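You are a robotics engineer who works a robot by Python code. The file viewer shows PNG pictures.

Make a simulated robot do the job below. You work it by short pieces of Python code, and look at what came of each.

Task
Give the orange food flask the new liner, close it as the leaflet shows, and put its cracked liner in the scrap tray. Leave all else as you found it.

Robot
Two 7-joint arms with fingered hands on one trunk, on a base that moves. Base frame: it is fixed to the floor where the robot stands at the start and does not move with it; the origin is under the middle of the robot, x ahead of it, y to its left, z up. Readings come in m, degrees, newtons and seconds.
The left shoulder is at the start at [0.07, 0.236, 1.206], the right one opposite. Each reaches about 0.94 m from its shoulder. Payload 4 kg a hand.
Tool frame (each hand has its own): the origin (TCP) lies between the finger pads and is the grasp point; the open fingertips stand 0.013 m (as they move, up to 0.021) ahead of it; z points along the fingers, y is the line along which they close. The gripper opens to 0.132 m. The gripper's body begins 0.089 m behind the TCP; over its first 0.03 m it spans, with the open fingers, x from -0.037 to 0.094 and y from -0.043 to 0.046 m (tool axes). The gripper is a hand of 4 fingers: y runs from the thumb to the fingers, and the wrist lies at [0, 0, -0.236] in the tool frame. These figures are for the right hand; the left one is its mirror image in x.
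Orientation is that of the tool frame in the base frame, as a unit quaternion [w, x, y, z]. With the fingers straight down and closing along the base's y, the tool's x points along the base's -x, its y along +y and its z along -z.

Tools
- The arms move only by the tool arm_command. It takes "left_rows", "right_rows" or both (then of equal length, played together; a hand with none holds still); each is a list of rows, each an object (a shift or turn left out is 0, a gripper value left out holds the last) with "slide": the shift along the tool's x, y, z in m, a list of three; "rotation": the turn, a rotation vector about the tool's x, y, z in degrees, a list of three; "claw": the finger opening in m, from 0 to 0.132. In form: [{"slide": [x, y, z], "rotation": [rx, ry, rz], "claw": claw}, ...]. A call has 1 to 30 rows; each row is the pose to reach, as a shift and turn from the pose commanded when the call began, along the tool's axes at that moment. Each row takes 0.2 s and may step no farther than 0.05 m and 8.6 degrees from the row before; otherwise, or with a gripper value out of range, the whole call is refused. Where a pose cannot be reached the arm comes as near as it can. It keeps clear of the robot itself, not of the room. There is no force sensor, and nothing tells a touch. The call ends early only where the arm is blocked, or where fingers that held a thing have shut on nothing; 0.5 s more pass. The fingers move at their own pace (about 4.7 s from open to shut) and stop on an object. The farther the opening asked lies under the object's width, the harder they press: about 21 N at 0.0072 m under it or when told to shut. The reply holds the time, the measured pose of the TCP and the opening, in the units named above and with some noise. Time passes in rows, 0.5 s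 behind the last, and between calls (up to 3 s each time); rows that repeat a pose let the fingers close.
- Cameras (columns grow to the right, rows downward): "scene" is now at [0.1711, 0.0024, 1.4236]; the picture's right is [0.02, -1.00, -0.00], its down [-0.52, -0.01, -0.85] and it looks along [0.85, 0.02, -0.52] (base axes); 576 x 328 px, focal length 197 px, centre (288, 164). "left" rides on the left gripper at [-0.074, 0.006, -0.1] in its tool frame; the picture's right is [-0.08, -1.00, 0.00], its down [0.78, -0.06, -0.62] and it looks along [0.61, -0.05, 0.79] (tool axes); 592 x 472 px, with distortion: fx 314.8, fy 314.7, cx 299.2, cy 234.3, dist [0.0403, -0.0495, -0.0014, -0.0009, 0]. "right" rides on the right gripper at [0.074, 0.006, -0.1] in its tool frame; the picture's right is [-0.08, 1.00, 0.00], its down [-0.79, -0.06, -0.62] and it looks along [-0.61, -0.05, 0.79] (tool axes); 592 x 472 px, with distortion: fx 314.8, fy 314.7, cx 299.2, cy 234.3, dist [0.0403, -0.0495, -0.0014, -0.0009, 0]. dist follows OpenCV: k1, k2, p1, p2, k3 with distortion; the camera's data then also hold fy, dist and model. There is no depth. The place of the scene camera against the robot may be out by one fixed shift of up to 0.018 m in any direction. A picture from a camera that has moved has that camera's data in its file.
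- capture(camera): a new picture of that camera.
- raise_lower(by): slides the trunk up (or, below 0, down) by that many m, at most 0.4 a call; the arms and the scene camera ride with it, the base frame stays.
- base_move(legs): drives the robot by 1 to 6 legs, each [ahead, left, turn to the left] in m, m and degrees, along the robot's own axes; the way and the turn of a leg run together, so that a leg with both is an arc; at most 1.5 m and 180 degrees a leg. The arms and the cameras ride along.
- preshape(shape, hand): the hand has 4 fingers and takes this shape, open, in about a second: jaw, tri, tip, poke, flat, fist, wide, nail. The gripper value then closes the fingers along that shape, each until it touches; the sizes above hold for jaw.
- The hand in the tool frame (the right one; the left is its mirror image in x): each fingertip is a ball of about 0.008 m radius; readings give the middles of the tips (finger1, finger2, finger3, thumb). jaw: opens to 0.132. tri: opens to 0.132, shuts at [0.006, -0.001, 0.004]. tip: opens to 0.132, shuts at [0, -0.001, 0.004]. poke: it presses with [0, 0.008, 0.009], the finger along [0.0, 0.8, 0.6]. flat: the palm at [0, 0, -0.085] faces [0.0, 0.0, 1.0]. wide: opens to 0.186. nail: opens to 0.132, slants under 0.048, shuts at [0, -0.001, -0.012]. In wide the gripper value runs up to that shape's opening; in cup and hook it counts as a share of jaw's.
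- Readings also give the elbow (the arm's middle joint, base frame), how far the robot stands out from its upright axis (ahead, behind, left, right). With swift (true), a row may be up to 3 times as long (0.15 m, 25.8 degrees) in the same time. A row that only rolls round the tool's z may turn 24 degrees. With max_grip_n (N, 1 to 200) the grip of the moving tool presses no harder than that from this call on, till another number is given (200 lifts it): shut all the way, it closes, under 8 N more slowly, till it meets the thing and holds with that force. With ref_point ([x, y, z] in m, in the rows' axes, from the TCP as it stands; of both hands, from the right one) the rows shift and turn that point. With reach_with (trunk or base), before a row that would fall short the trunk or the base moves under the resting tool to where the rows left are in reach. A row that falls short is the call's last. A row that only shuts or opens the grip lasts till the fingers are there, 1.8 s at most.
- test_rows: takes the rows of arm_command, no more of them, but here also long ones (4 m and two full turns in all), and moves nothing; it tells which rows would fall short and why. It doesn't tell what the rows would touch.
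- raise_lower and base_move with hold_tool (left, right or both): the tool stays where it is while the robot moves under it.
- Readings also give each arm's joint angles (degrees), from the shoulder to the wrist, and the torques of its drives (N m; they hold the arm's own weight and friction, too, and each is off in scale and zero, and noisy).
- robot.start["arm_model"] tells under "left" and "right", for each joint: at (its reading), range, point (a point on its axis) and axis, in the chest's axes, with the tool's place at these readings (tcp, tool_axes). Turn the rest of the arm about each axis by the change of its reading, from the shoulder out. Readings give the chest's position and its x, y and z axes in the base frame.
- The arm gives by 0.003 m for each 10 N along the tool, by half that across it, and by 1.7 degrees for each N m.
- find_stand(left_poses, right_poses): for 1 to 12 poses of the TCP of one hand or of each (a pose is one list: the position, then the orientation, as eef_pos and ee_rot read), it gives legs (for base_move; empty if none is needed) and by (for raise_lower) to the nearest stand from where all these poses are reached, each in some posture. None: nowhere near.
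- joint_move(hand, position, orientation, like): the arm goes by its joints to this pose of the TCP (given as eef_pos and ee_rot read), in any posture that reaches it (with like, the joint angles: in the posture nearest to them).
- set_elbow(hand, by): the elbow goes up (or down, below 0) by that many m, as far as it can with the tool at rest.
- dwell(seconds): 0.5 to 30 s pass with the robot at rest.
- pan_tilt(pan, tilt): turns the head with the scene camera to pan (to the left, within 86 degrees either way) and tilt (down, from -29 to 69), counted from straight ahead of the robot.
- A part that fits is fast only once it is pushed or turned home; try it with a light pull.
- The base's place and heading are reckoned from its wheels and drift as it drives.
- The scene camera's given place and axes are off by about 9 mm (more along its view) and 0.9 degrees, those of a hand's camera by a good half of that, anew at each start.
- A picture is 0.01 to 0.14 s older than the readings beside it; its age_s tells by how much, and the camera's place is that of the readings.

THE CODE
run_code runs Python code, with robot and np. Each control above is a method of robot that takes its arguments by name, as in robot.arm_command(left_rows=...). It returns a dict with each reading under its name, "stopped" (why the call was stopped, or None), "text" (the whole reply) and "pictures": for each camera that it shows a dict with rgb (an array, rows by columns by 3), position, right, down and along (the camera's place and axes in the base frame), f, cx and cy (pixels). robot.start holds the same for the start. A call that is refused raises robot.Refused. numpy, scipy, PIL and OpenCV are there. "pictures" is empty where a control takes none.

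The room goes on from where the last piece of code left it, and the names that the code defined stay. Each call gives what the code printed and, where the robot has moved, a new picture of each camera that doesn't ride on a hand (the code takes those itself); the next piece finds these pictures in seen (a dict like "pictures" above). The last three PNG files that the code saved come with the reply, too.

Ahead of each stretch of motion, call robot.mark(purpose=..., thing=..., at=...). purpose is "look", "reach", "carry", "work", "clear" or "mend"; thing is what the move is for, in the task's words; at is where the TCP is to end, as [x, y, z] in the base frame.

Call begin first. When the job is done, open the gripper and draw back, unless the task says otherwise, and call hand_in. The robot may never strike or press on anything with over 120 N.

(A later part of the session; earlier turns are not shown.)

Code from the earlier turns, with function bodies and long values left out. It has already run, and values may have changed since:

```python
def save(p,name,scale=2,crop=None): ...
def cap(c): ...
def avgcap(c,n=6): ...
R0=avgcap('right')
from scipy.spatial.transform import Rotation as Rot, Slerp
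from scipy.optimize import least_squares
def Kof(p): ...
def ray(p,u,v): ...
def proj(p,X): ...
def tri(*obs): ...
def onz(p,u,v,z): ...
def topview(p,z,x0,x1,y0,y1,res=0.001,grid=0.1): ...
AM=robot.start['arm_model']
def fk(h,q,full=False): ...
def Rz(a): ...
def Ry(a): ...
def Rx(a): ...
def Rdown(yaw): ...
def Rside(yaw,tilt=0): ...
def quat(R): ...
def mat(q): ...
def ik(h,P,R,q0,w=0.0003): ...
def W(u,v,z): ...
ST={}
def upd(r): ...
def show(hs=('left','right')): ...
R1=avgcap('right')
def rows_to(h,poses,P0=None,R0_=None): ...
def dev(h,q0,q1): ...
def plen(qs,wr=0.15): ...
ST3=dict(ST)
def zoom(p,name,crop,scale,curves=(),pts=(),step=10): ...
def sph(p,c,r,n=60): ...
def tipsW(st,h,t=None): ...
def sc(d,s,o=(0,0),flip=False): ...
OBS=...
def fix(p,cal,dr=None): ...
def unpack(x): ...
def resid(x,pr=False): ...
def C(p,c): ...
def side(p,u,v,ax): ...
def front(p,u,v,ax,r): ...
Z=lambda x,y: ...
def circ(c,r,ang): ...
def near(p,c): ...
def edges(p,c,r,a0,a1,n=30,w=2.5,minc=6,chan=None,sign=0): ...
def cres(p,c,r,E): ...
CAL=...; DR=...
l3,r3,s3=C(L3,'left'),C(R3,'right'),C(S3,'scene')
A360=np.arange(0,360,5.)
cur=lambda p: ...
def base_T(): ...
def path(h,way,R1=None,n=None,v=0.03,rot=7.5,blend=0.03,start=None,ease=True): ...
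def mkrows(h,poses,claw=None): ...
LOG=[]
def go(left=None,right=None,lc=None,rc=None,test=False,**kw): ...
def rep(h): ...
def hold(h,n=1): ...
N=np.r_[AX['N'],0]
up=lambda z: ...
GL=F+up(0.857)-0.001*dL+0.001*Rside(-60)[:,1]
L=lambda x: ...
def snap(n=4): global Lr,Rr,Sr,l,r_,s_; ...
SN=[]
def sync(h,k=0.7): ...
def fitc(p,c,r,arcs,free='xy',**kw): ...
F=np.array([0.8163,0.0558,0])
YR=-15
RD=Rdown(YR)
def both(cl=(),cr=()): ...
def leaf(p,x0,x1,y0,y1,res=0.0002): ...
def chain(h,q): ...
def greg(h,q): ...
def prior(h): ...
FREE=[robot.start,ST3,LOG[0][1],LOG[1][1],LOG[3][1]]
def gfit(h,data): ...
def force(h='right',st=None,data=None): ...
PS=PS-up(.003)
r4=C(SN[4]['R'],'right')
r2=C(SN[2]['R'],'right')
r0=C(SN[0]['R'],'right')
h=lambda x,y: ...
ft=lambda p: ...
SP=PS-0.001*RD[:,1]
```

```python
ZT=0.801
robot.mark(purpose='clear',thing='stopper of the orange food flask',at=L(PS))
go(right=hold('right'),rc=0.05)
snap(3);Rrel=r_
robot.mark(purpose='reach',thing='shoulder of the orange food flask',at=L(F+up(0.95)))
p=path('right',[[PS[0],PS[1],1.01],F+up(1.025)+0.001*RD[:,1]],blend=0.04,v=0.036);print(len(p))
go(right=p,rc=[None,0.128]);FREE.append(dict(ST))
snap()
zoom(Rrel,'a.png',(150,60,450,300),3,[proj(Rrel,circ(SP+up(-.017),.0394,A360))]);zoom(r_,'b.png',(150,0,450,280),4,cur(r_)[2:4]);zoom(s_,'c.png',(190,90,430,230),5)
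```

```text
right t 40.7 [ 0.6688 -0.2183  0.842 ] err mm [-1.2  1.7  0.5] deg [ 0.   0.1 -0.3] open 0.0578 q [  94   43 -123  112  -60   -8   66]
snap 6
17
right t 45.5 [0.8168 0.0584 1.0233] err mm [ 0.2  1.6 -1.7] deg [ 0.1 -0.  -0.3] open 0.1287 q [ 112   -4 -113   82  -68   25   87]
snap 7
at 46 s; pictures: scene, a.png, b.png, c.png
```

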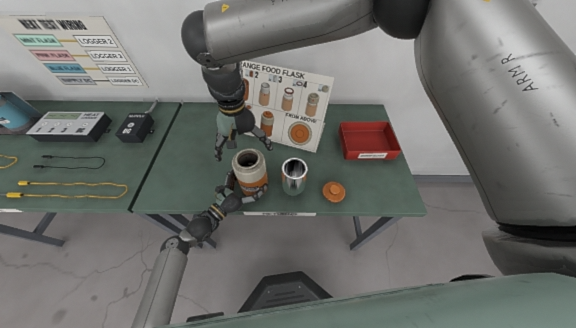

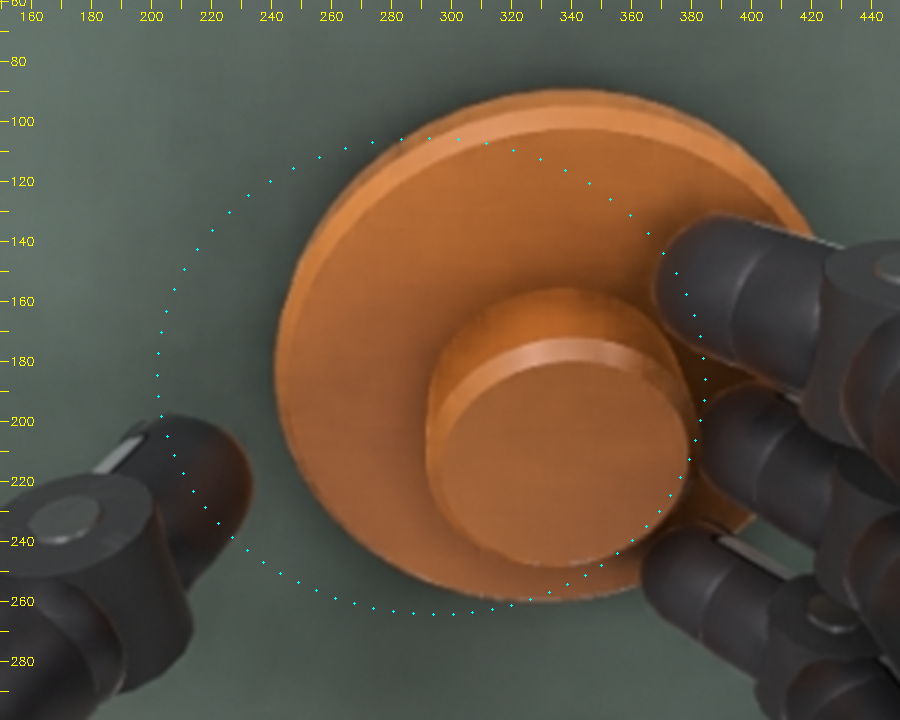

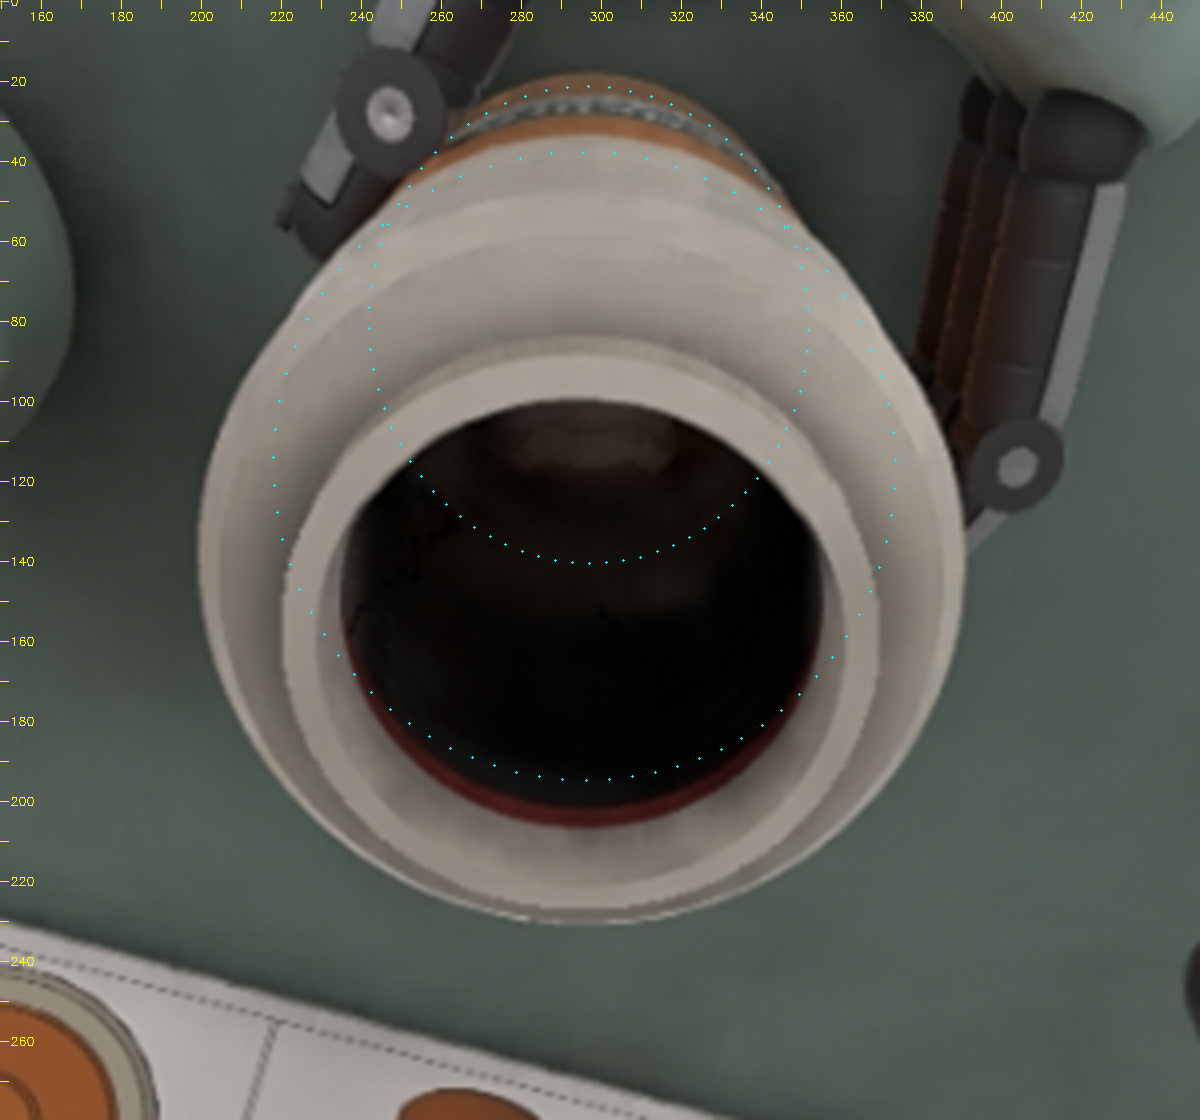

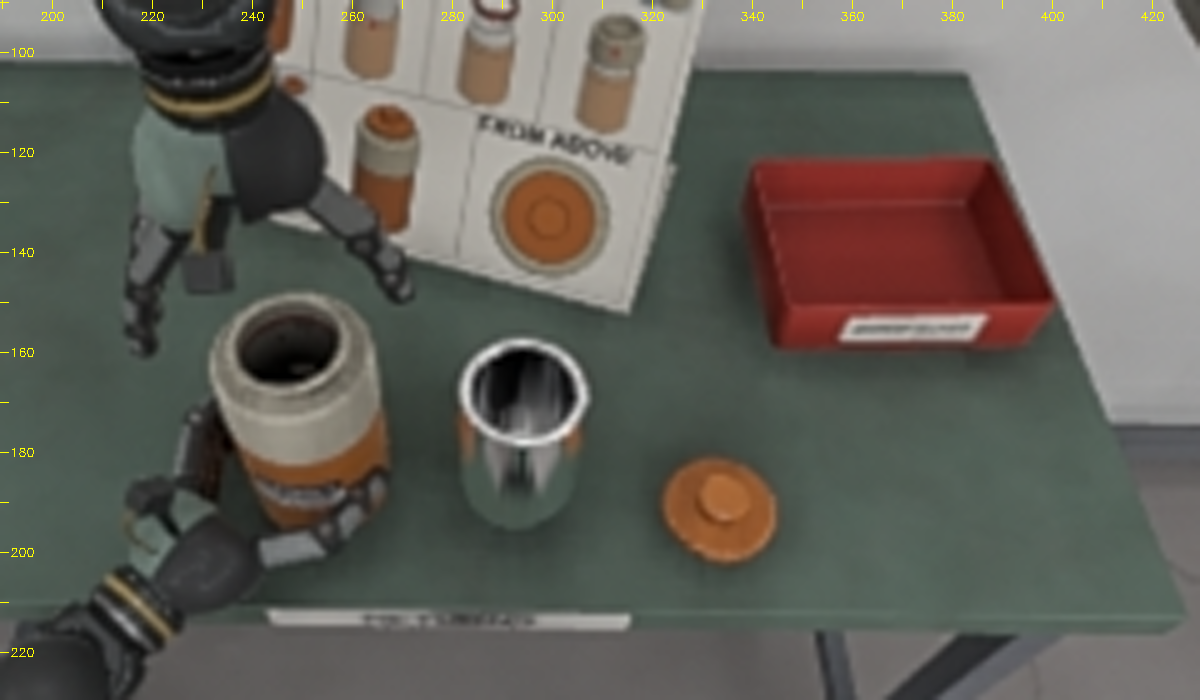

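```python
def intool(X,st=None,h='right'):
    st=st or ST;return mat(st[h+'_ee_rot']).T@(np.array(X[:3])-st[h+'_eef_pos'])
for nm,z,rr,arcs in [('shbot',.9129,.0517,[(-45,45)]),('shedge',.963,.0517,[(70,150),(210,290)]),('neck in',.977,.032,[(-60,60),(110,250)]),('neck out',.977,.0365,[(60,300)])]:
    for fr in ['xy','xyr']:
        x=fitc(r_,F+up(z)+[-.001,0,0],rr,arcs,fr,minc=3);print(nm,fr,x,intool(x[0]))
for k in [0,1,2]:
    q=C(SN[k]['R'],'right');x=fitc(q,F+up(.963),.0517,[(70,110),(250,290)],'xyr');x2=fitc(q,F+up(.9129),.0517,[(-45,45)],'xy');print(k,x,x2)
for k in [0,1,2,3,4,5,6,7]:
    q=C(SN[k]['L'],'left');print(k,fitc(q,F+up(.8053),.0512,[(-60,60)],'xy',w=6,minc=3))
```

```text
shbot xy (array([0.8154, 0.0559, 0.9129, 0.0517]), 0.18, 30) [ 0.0007 -0.003   0.1104]
shbot xyr (array([0.8164, 0.0555, 0.9129, 0.0527]), 0.15, 29) [-0.0004 -0.0031  0.1104]
shedge xy (array([0.8145, 0.0562, 0.963 , 0.0517]), 0.42, 60) [ 0.0016 -0.0029  0.0603]
shedge xyr (array([0.8151, 0.056 , 0.963 , 0.0512]), 0.08, 60) [ 0.001  -0.0029  0.0603]
neck in xy (array([0.8137, 0.0564, 0.977 , 0.032 ]), 0.22, 48) [ 0.0024 -0.0029  0.0463]
neck in xyr (array([0.8151, 0.056 , 0.977 , 0.0333]), 0.2, 58) [ 0.001  -0.0029  0.0463]
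neck out xy (array([0.8164, 0.0556, 0.977 , 0.0365]), 0.32, 21) [-0.0004 -0.0029  0.0463]
neck out xyr (array([0.8149, 0.056 , 0.977 , 0.0377]), 0.12, 30) [ 0.0011 -0.0029  0.0463]
0 (array([0.8178, 0.0566, 0.963 , 0.0516]), 0.12, 60) (array([0.8179, 0.0566, 0.9129, 0.0517]), 0.15, 28)
1 (array([0.8165, 0.0558, 0.963 , 0.0512]), 0.08, 60) (array([0.8169, 0.0556, 0.9129, 0.0517]), 0.27, 29)
2 (array([0.8152, 0.0566, 0.963 , 0.0513]), 0.25, 51) (array([0.8151, 0.0563, 0.9129, 0.0517]), 0.18, 29)
0 (array([0.8175, 0.0555, 0.8053, 0.0512]), 0.26, 30)
1 (array([0.8175, 0.0563, 0.8053, 0.0512]), 0.27, 30)
2 (array([0.8158, 0.0549, 0.8053, 0.0512]), 0.18, 30)
3 (array([0.8152, 0.0539, 0.8053, 0.0512]), 0.13, 30)
4 (array([0.8163, 0.0548, 0.8053, 0.0512]), 0.8, 22)
5 (array([0.8161, 0.0547, 0.8053, 0.0512]), 0.68, 20)
6 (array([0.8162, 0.0547, 0.8053, 0.0512]), 0.57, 21)
7 (array([0.8144, 0.0555, 0.8053, 0.0512]), 0.36, 30)
at 46 s; pictures: none, as the robot has not moved
```

```python
sync('right',0.7)
F=np.array([0.8155,0.056,0])
GH=F+up(0.950)+0.001*RD[:,1]
robot.mark(purpose='reach',thing='shoulder of the orange food flask',at=L(GH))
p=path('right',[GH],RD,v=0.022)
go(right=p+[p[-1]],rc=[None]*len(p)+[0.0])
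print(ST['right_fingertips']);force();rep('left')
snap();both()
```

```text
right t 49.2 [0.8153 0.0564 0.949 ] err mm [-0.5 -0.6 -1. ] deg [ 0.1 -0.  -0.3] open 0.0937 q [ 104   -5 -116   81  -65   18   87]
[[0.0232, 0.052, 0.0048], [0.0003, 0.057, 0.0057], [-0.0228, 0.0537, 0.0047], [0.0001, -0.0584, 0.0042]]
ext force [-0.4  1.5  0.7] moment [ 0.04 -0.19 -0.01] dt [-0.13  0.47 -1.06 -0.18 -0.46 -0.   -0.02]
left t 49.2 [0.8176 0.0567 0.8575] err mm [-0.1  0.3  0.5] deg [-0.1 -0.1  0.1] open 0.0912 q [-12   9   0  92 -44  14  89]
snap 8
at 49 s; pictures: scene, a.png, b.png, c.png
```

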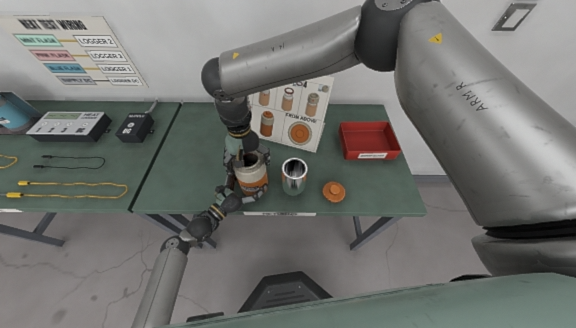

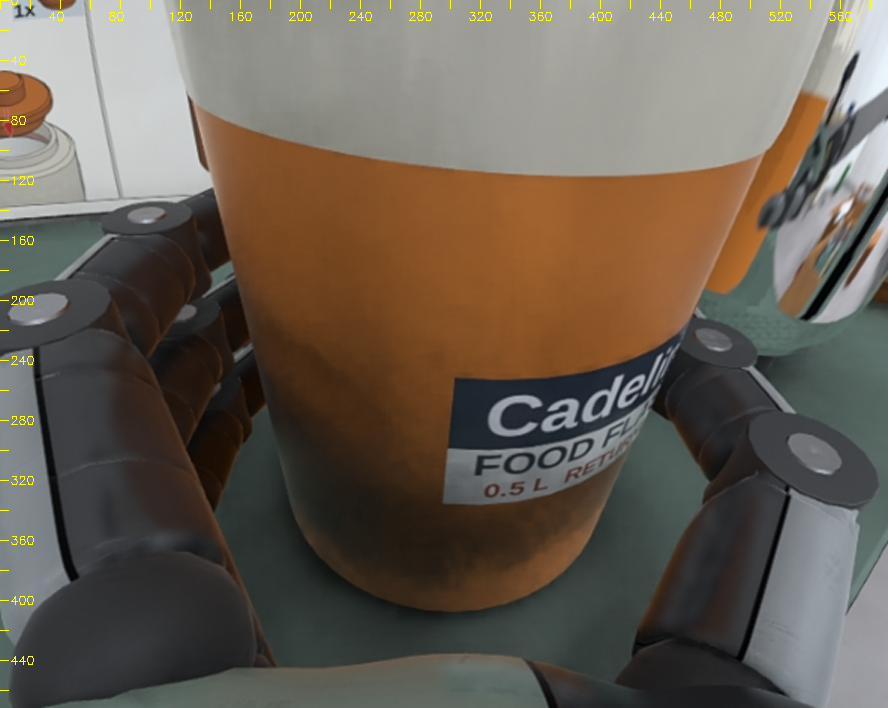

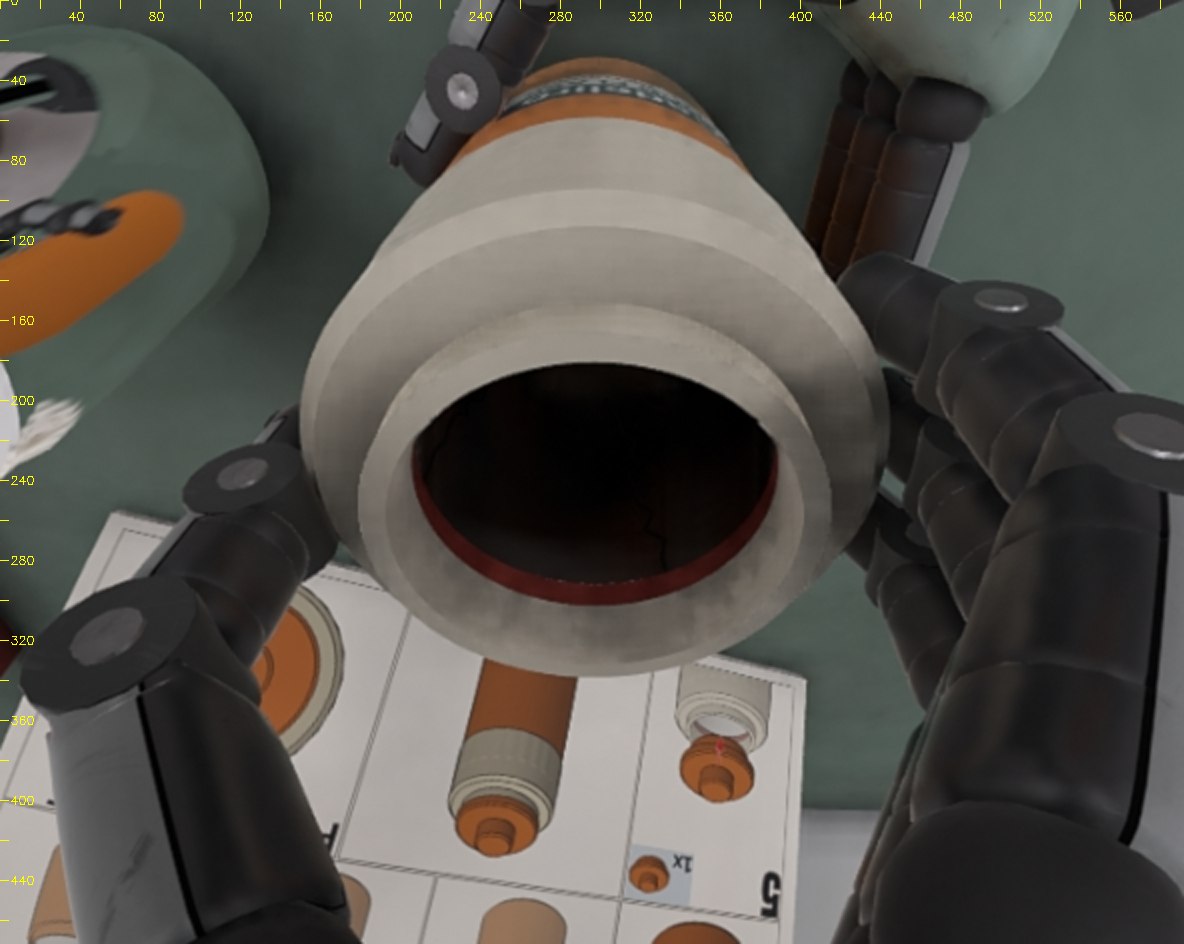

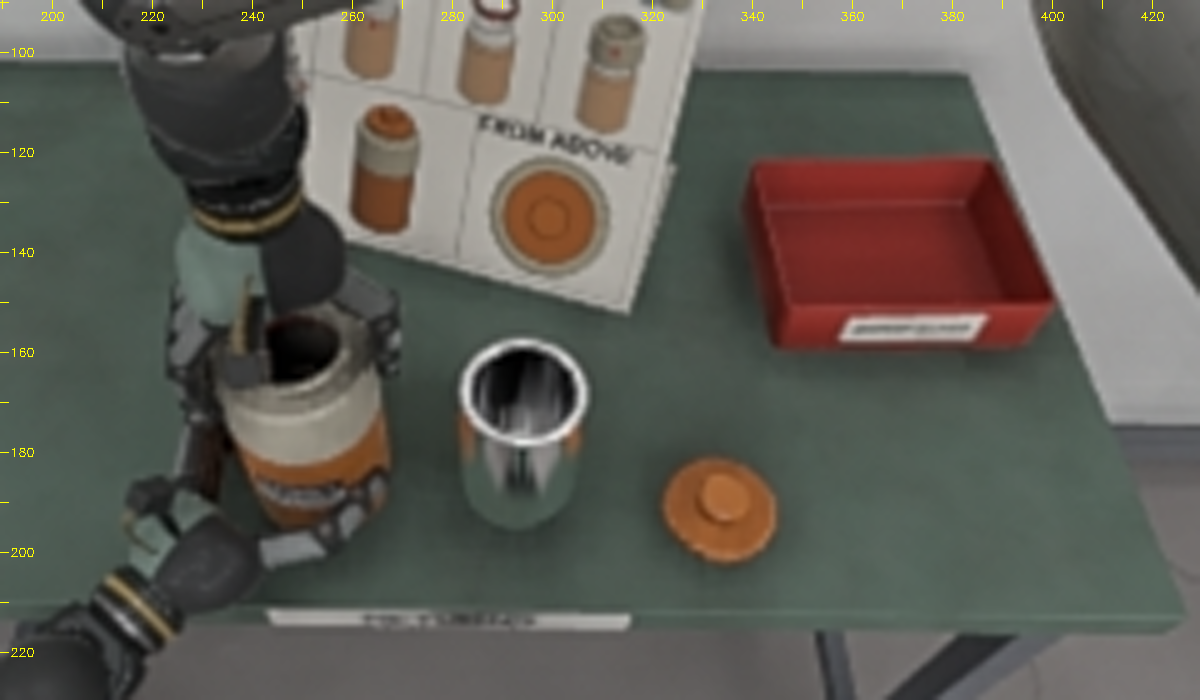

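```python
FREE.append(dict(ST));TL0=np.array(ST['left_joint torques'])
robot.mark(purpose='work',thing='shoulder of the orange food flask',at=L(GH+up(.012)))
go(right=path('right',[GH+up(.012)],n=4,ease=False))
print(ST['right_fingertips'],ST['left_fingertips']);force();rep('left');print(np.array(ST['left_joint torques'])-TL0)
snap();both()
```

```text
right t 50.4 [0.8147 0.0563 0.9569] err mm [-1.1 -0.7 -5.1] deg [ 0.1 -0.  -0.3] open 0.0928 q [ 105   -5 -117   81  -64   19   88]
[[0.0232, 0.052, 0.0048], [0.0003, 0.057, 0.0057], [-0.0228, 0.0537, 0.0047], [0.0001, -0.0584, 0.0042]] [[-0.0232, 0.0543, 0.005], [0.0004, 0.0546, 0.0053], [0.0224, 0.0542, 0.0044], [0.0003, -0.0576, 0.0036]]
ext force [  1.9   0.2 -14.5] moment [0.09 0.07 0.  ] dt [ 5.55  0.99  3.98 -1.08 -0.39  0.26 -0.  ]
left t 50.4 [0.818  0.0564 0.8631] err mm [0.3 0.  6.1] deg [-0.2 -0.4 -0.1] open 0.0914 q [-12   9   0  93 -44  13  90]
[-4.9   3.09  0.61 -5.53  0.46 -2.48  0.06]
snap 9
at 50 s; pictures: scene, a.png, b.png, c.png
```

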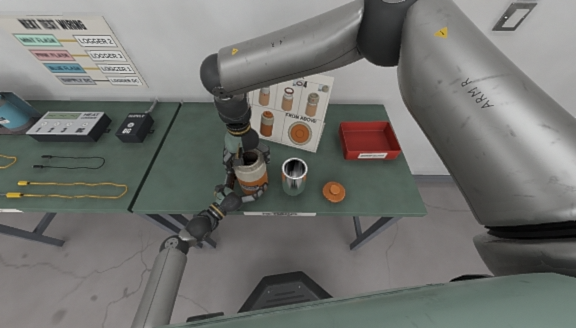

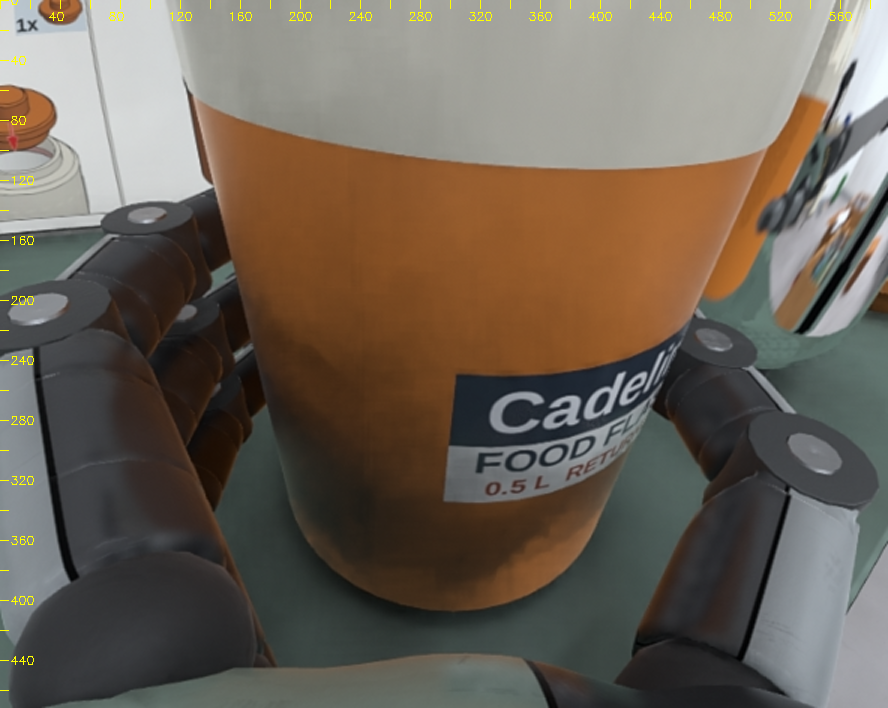

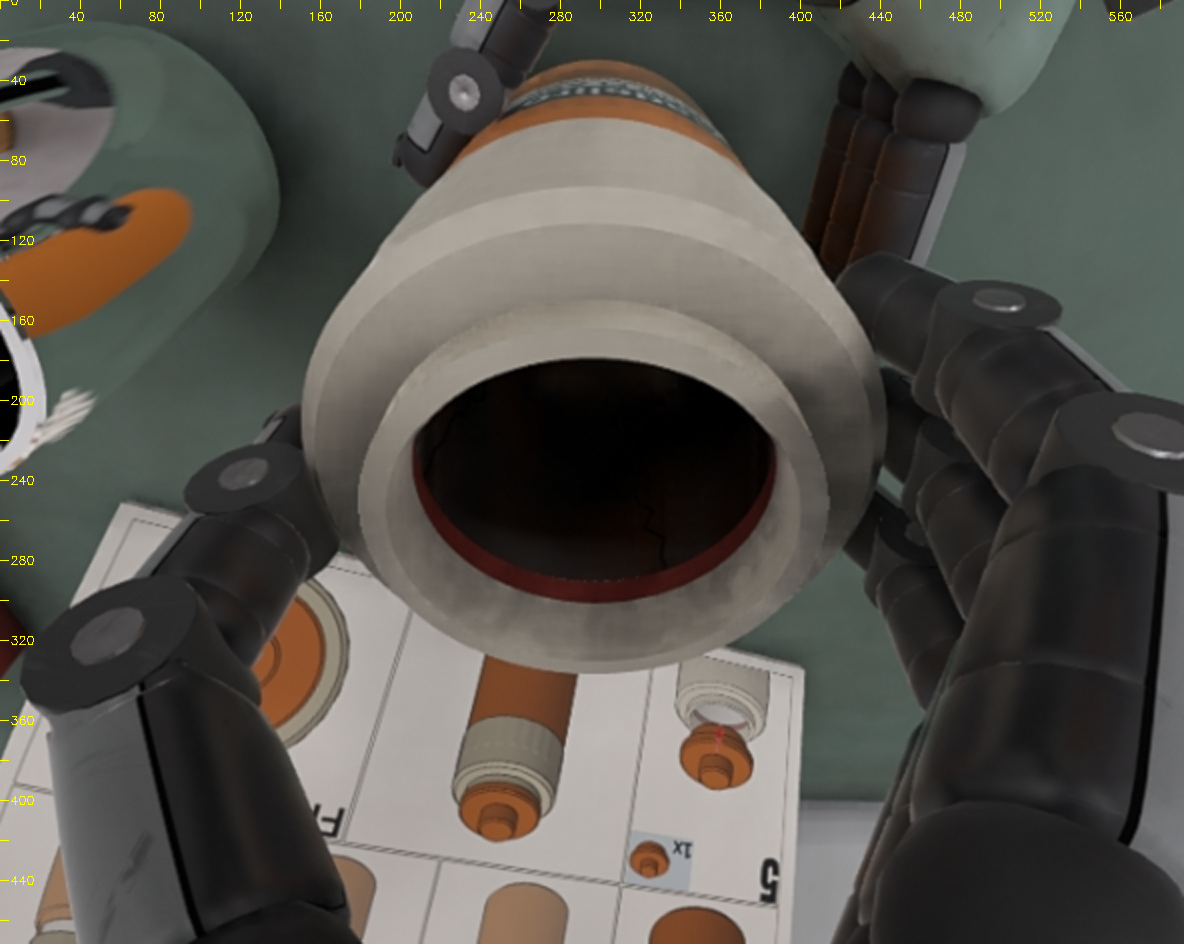

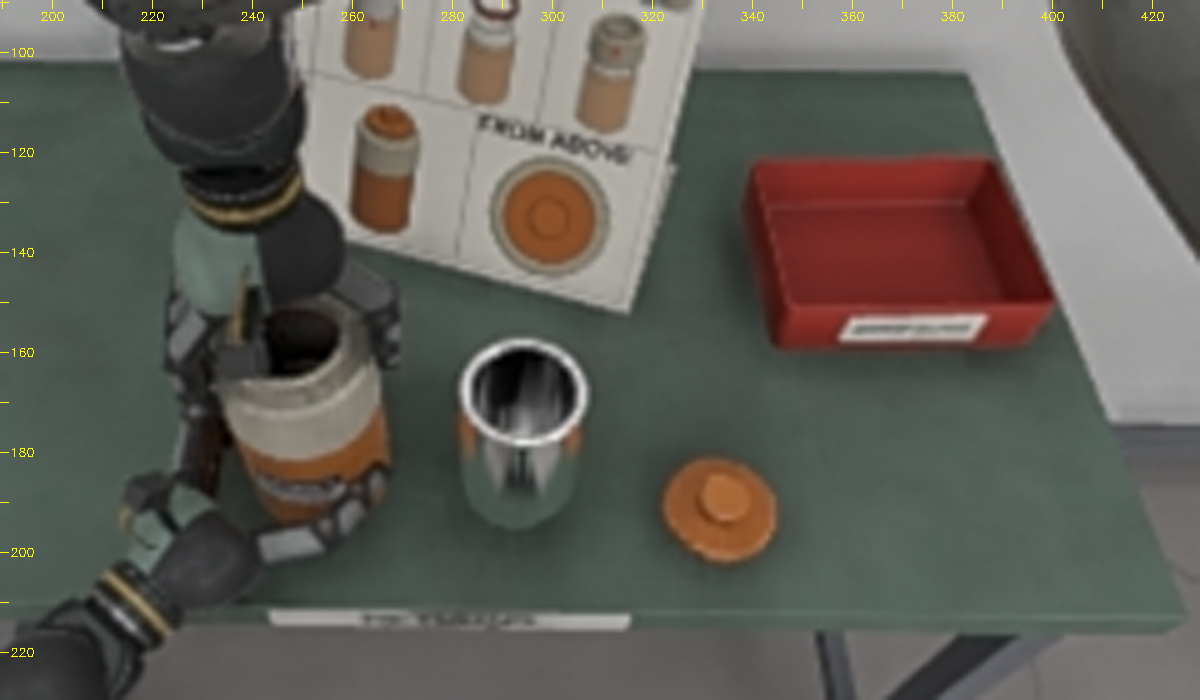

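```python
robot.mark(purpose='work',thing='shoulder of the orange food flask',at=L(GL-up(.009)))
go(left=path('left',[GL-up(.009)],n=5,ease=False))
print(ST['right_fingertips'],ST['left_fingertips']);force();rep('right');print(np.array(ST['left_joint torques'])-TL0)
snap();both()
```

```text
left t 51.9 [0.8188 0.0556 0.8581] err mm [ 1.1 -0.8 10.1] deg [-0.7 -0.7 -0.2] open 0.0916 q [-12   9   0  92 -44  15  89]
[[0.0231, 0.0523, 0.006], [0.0003, 0.057, 0.0057], [-0.0224, 0.0522, 0.0063], [0.0001, -0.0584, 0.0042]] [[-0.0232, 0.0543, 0.005], [0.0004, 0.0546, 0.0053], [0.0224, 0.0542, 0.0044], [0.0003, -0.0576, 0.0036]]
ext force [  1.4  -0.5 -20.8] moment [-0.06  0.07  0.03] dt [ 8.11  1.52  6.43 -1.98 -0.06  0.23  0.02]
right t 51.9 [0.8144 0.0566 0.9546] err mm [-1.4 -0.4 -7.4] deg [ 0.   0.1 -0.3] open 0.0927 q [ 105   -5 -117   81  -64   19   88]
[-8.02  4.71  0.01 -9.83  0.48 -4.46  0.06]
snap 10
at 52 s; pictures: scene, a.png, b.png, c.png
```

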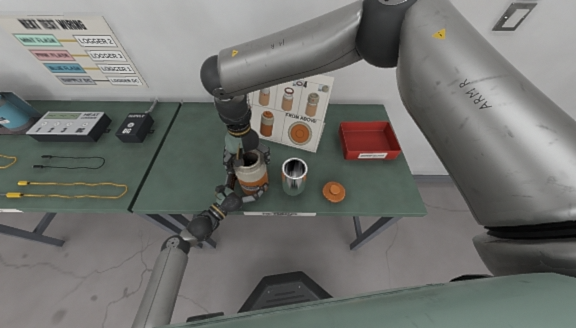

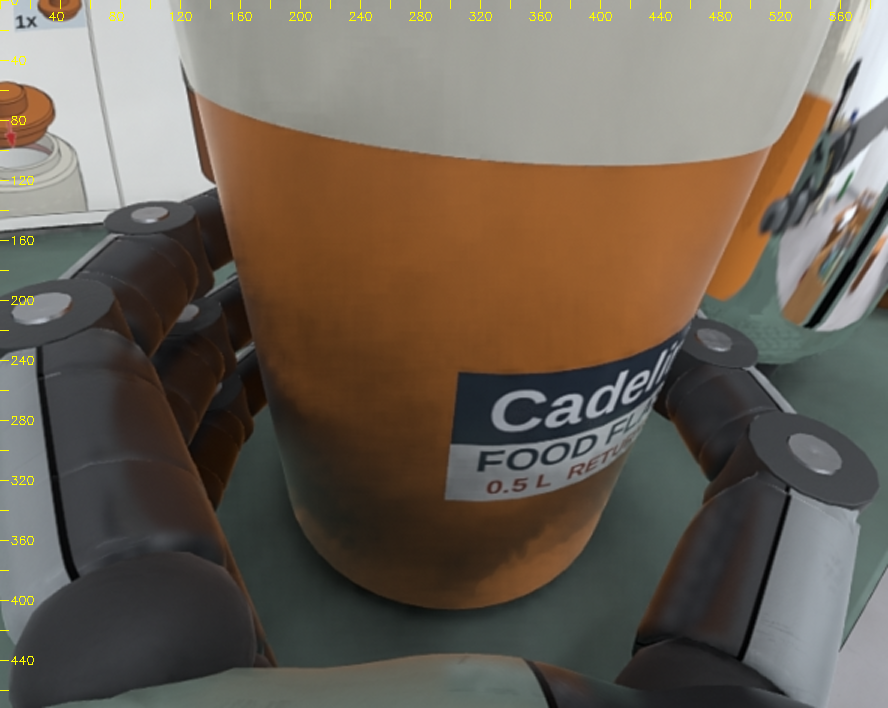

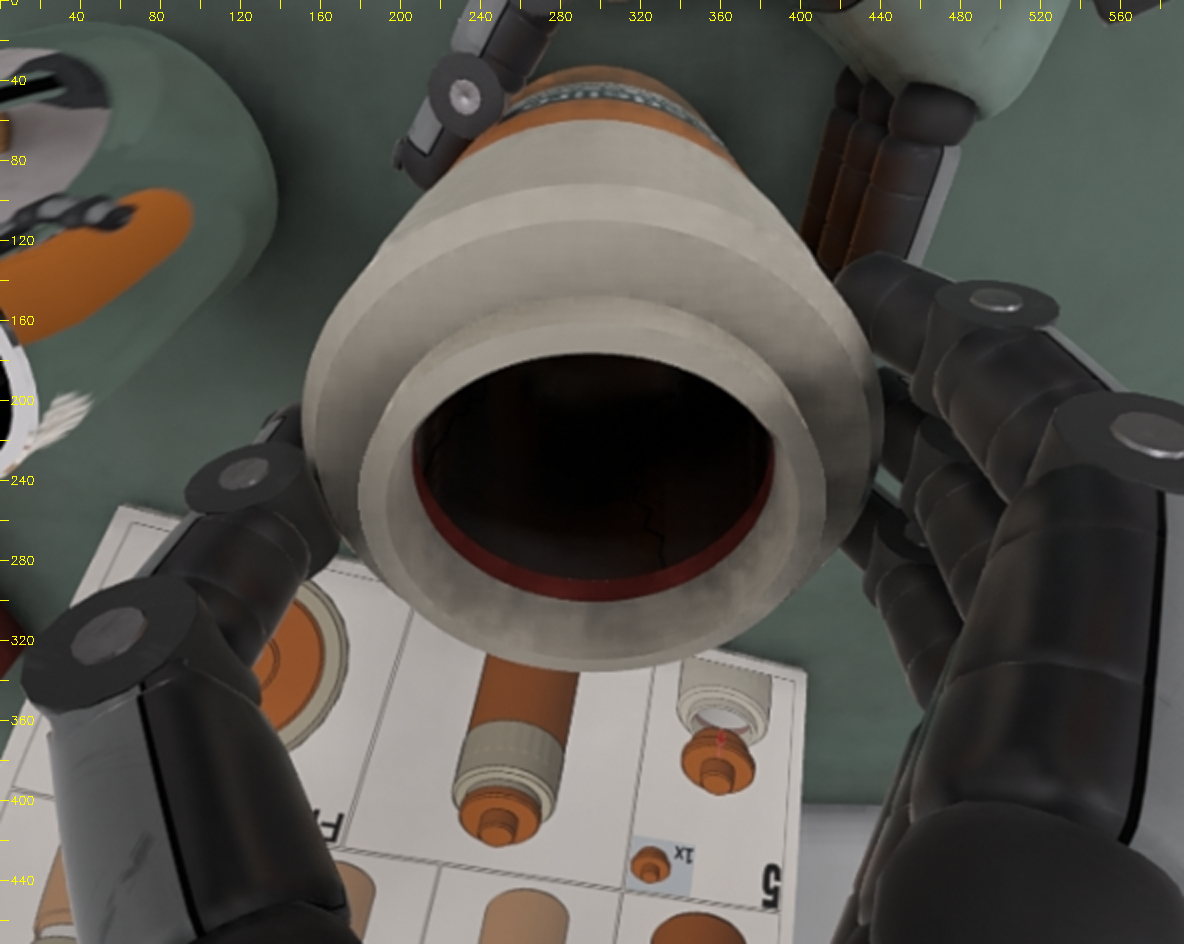

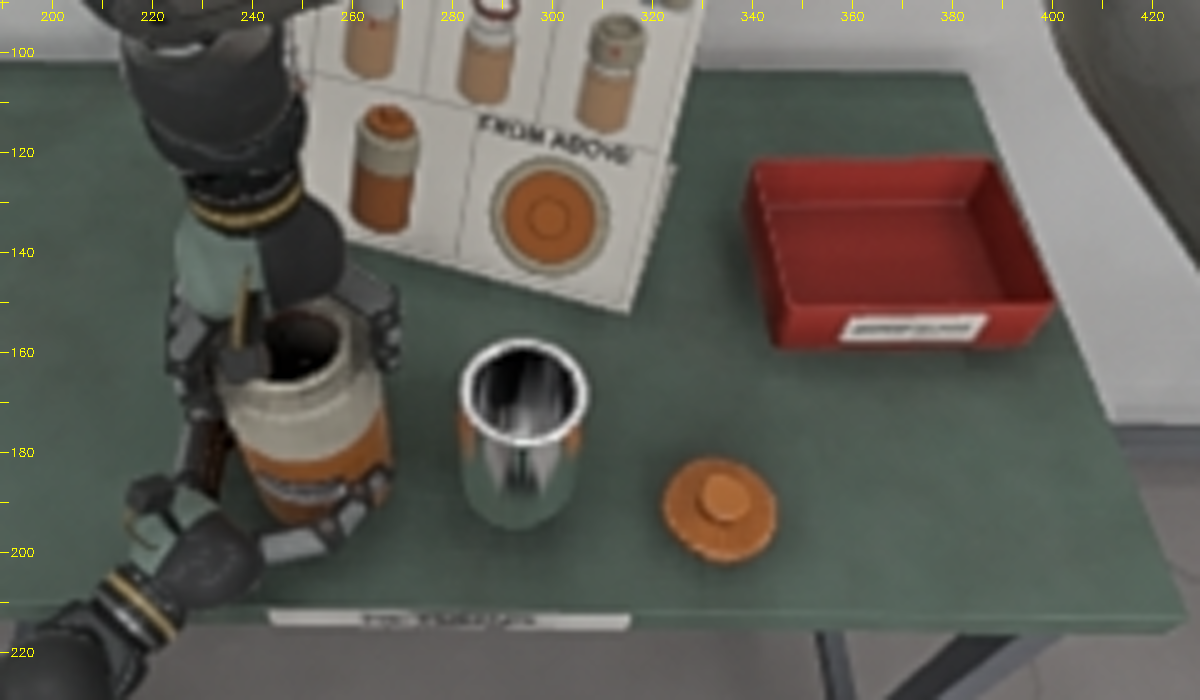

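```python
def tw(yaw,z,c=None):
    R=Rdown(yaw);return ((F if c is None else c)+up(z)+0.001*R[:,1],R)
robot.mark(purpose='work',thing='shoulder of the orange food flask',at=L(GH+up(.002)))
pR=path('right',[GH+up(.002)],n=3,ease=False)+[tw(YR+a,0.952) for a in (5,10,15,20)]
go(left=path('left',[GL],n=3,ease=False),right=pR)
print(ST['right_fingertips'],ST['left_fingertips']);force();print(np.array(ST['left_joint torques'])-TL0)
snap();both()
```

```text
left t 53.6 [0.8187 0.0571 0.8575] err mm [1.  0.7 0.5] deg [-0.1 -0.   0.7] open 0.0916 q [-12   9   0  93 -44  13  89]
right t 53.6 [0.8154 0.0564 0.9518] err mm [-0.  -0.6 -0.2] deg [ 0.1  0.1 -0.8] open 0.0927 q [ 106   -6 -120   81  -61   21   69]
[[0.023, 0.0518, 0.005], [0.0003, 0.057, 0.0057], [-0.0231, 0.0525, 0.0051], [0.0001, -0.0584, 0.0042]] [[-0.0232, 0.0543, 0.005], [0.0004, 0.0546, 0.0053], [0.0224, 0.0542, 0.0044], [0.0003, -0.0576, 0.0036]]
ext force [ 0.1  0.3 -6. ] moment [ 0.12 -0.11 -0.26] dt [ 2.59  0.2   1.17 -0.51 -0.17  0.09 -0.26]
[-0.69  1.38  0.13 -1.41 -0.44 -0.55  0.09]
snap 11
at 54 s; pictures: scene, a.png, b.png, c.png
```

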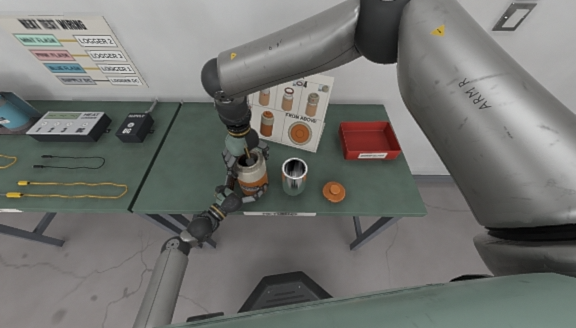

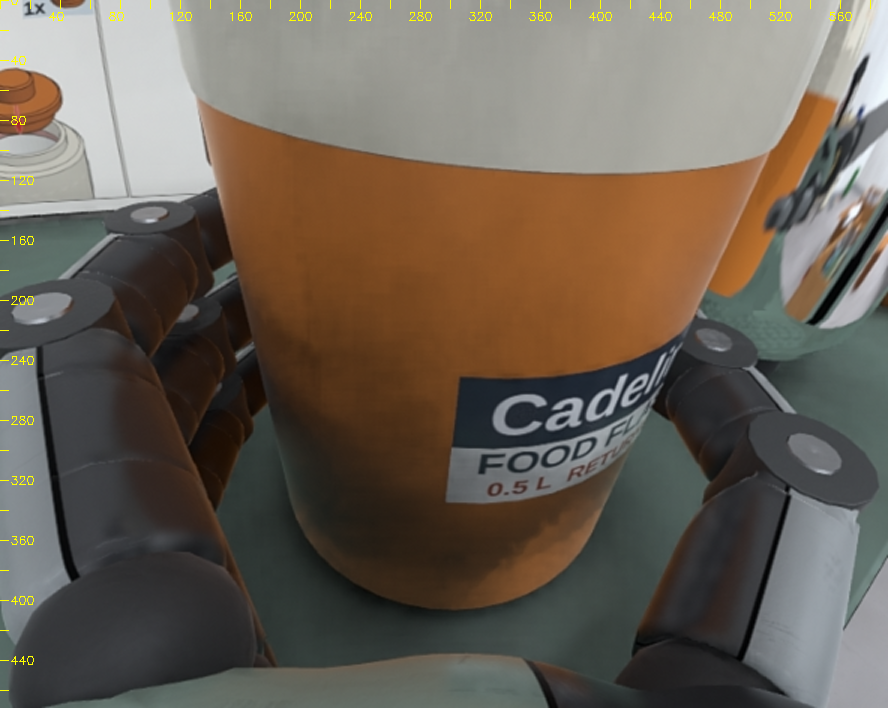

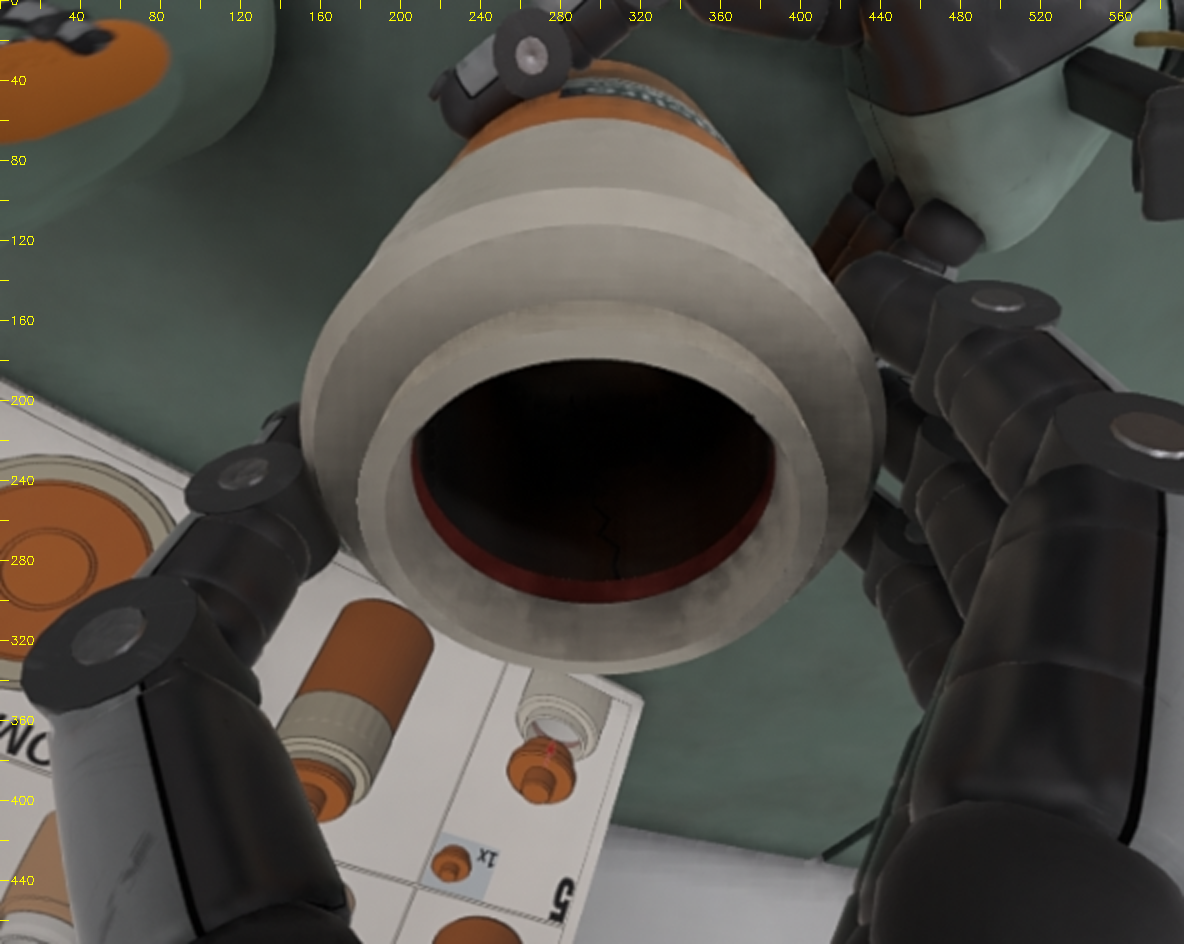

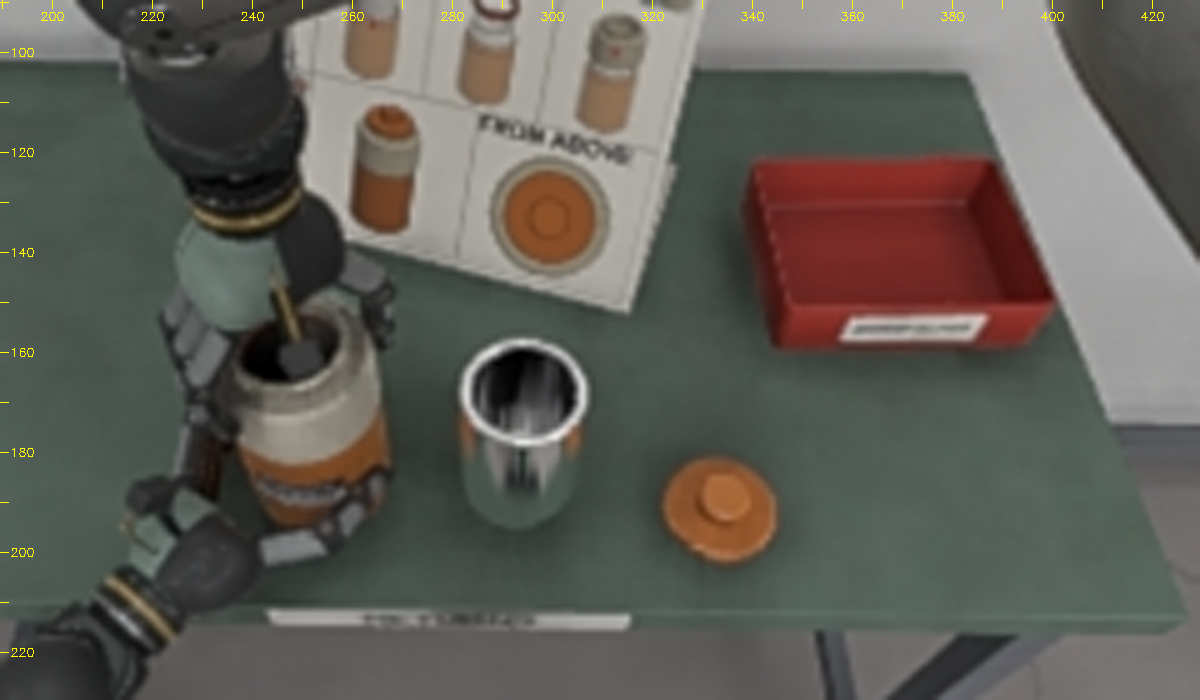

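```python
def gap(p):
    im=p['rgb'].astype(float);c=(im[:,312:322,0]-im[:,312:322,2]).mean(1)
    def cross(a,b,sg):
        seg=c[a:b];mid=(seg[:3].mean()+seg[-3:].mean())/2;i=np.where(sg*(seg[1:]-mid)>0)[0][0];return a+i+(mid-seg[i])/(seg[i+1]-seg[i])
    v1,v2=cross(5,150,1),cross(225,262,-1)
    q=C(SN[8]['L'],'left');return round(v1,2),round(v2,2),round((front(q,317,v1,F,.0515)-front(q,317,v2,F,.0505))*1000,2)
print([gap(SN[k]['L']) for k in (7,8,9,10,11)])
robot.mark(purpose='work',thing='shoulder of the orange food flask',at=L(GH+up(.003)))
go(right=[tw(5+70*t,0.952+0.001*t) for t in np.arange(1,8)/7])
print(ST['right_fingertips']);force();rep('left')
snap();print(gap(Lr));both()
```

```text
[(np.float64(114.17), np.float64(252.01), np.float64(30.47)), (np.float64(113.61), np.float64(251.73), np.float64(30.48)), (np.float64(108.84), np.float64(249.2), np.float64(30.46)), (np.float64(105.99), np.float64(247.88), np.float64(30.51)), (np.float64(111.81), np.float64(250.9), np.float64(30.51))]
right t 55.4 [0.8135 0.0551 0.9524] err mm [-1.  -1.2 -0.6] deg [-0.4 -0.4 -0.1] open 0.0925 q [ 112   -8 -128   84  -51   25    5]
[[0.0227, 0.0511, 0.0052], [0.0003, 0.057, 0.0057], [-0.0235, 0.0523, 0.0059], [0.0001, -0.0584, 0.0042]]
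ext force [ 4.2  0.7 -5.4] moment [-0.3   0.48 -0.07] dt [ 1.65  0.45  1.3   0.87  0.01  0.46 -0.05]
left t 55.4 [0.8172 0.0582 0.8576] err mm [-0.5  1.8  0.6] deg [ 0.  -0.1  0. ] open 0.0916 q [-12   9   0  93 -44  13  90]
snap 12
(np.float64(113.69), np.float64(252.86), np.float64(30.8))
at 55 s; pictures: scene, a.png, b.png, c.png
```

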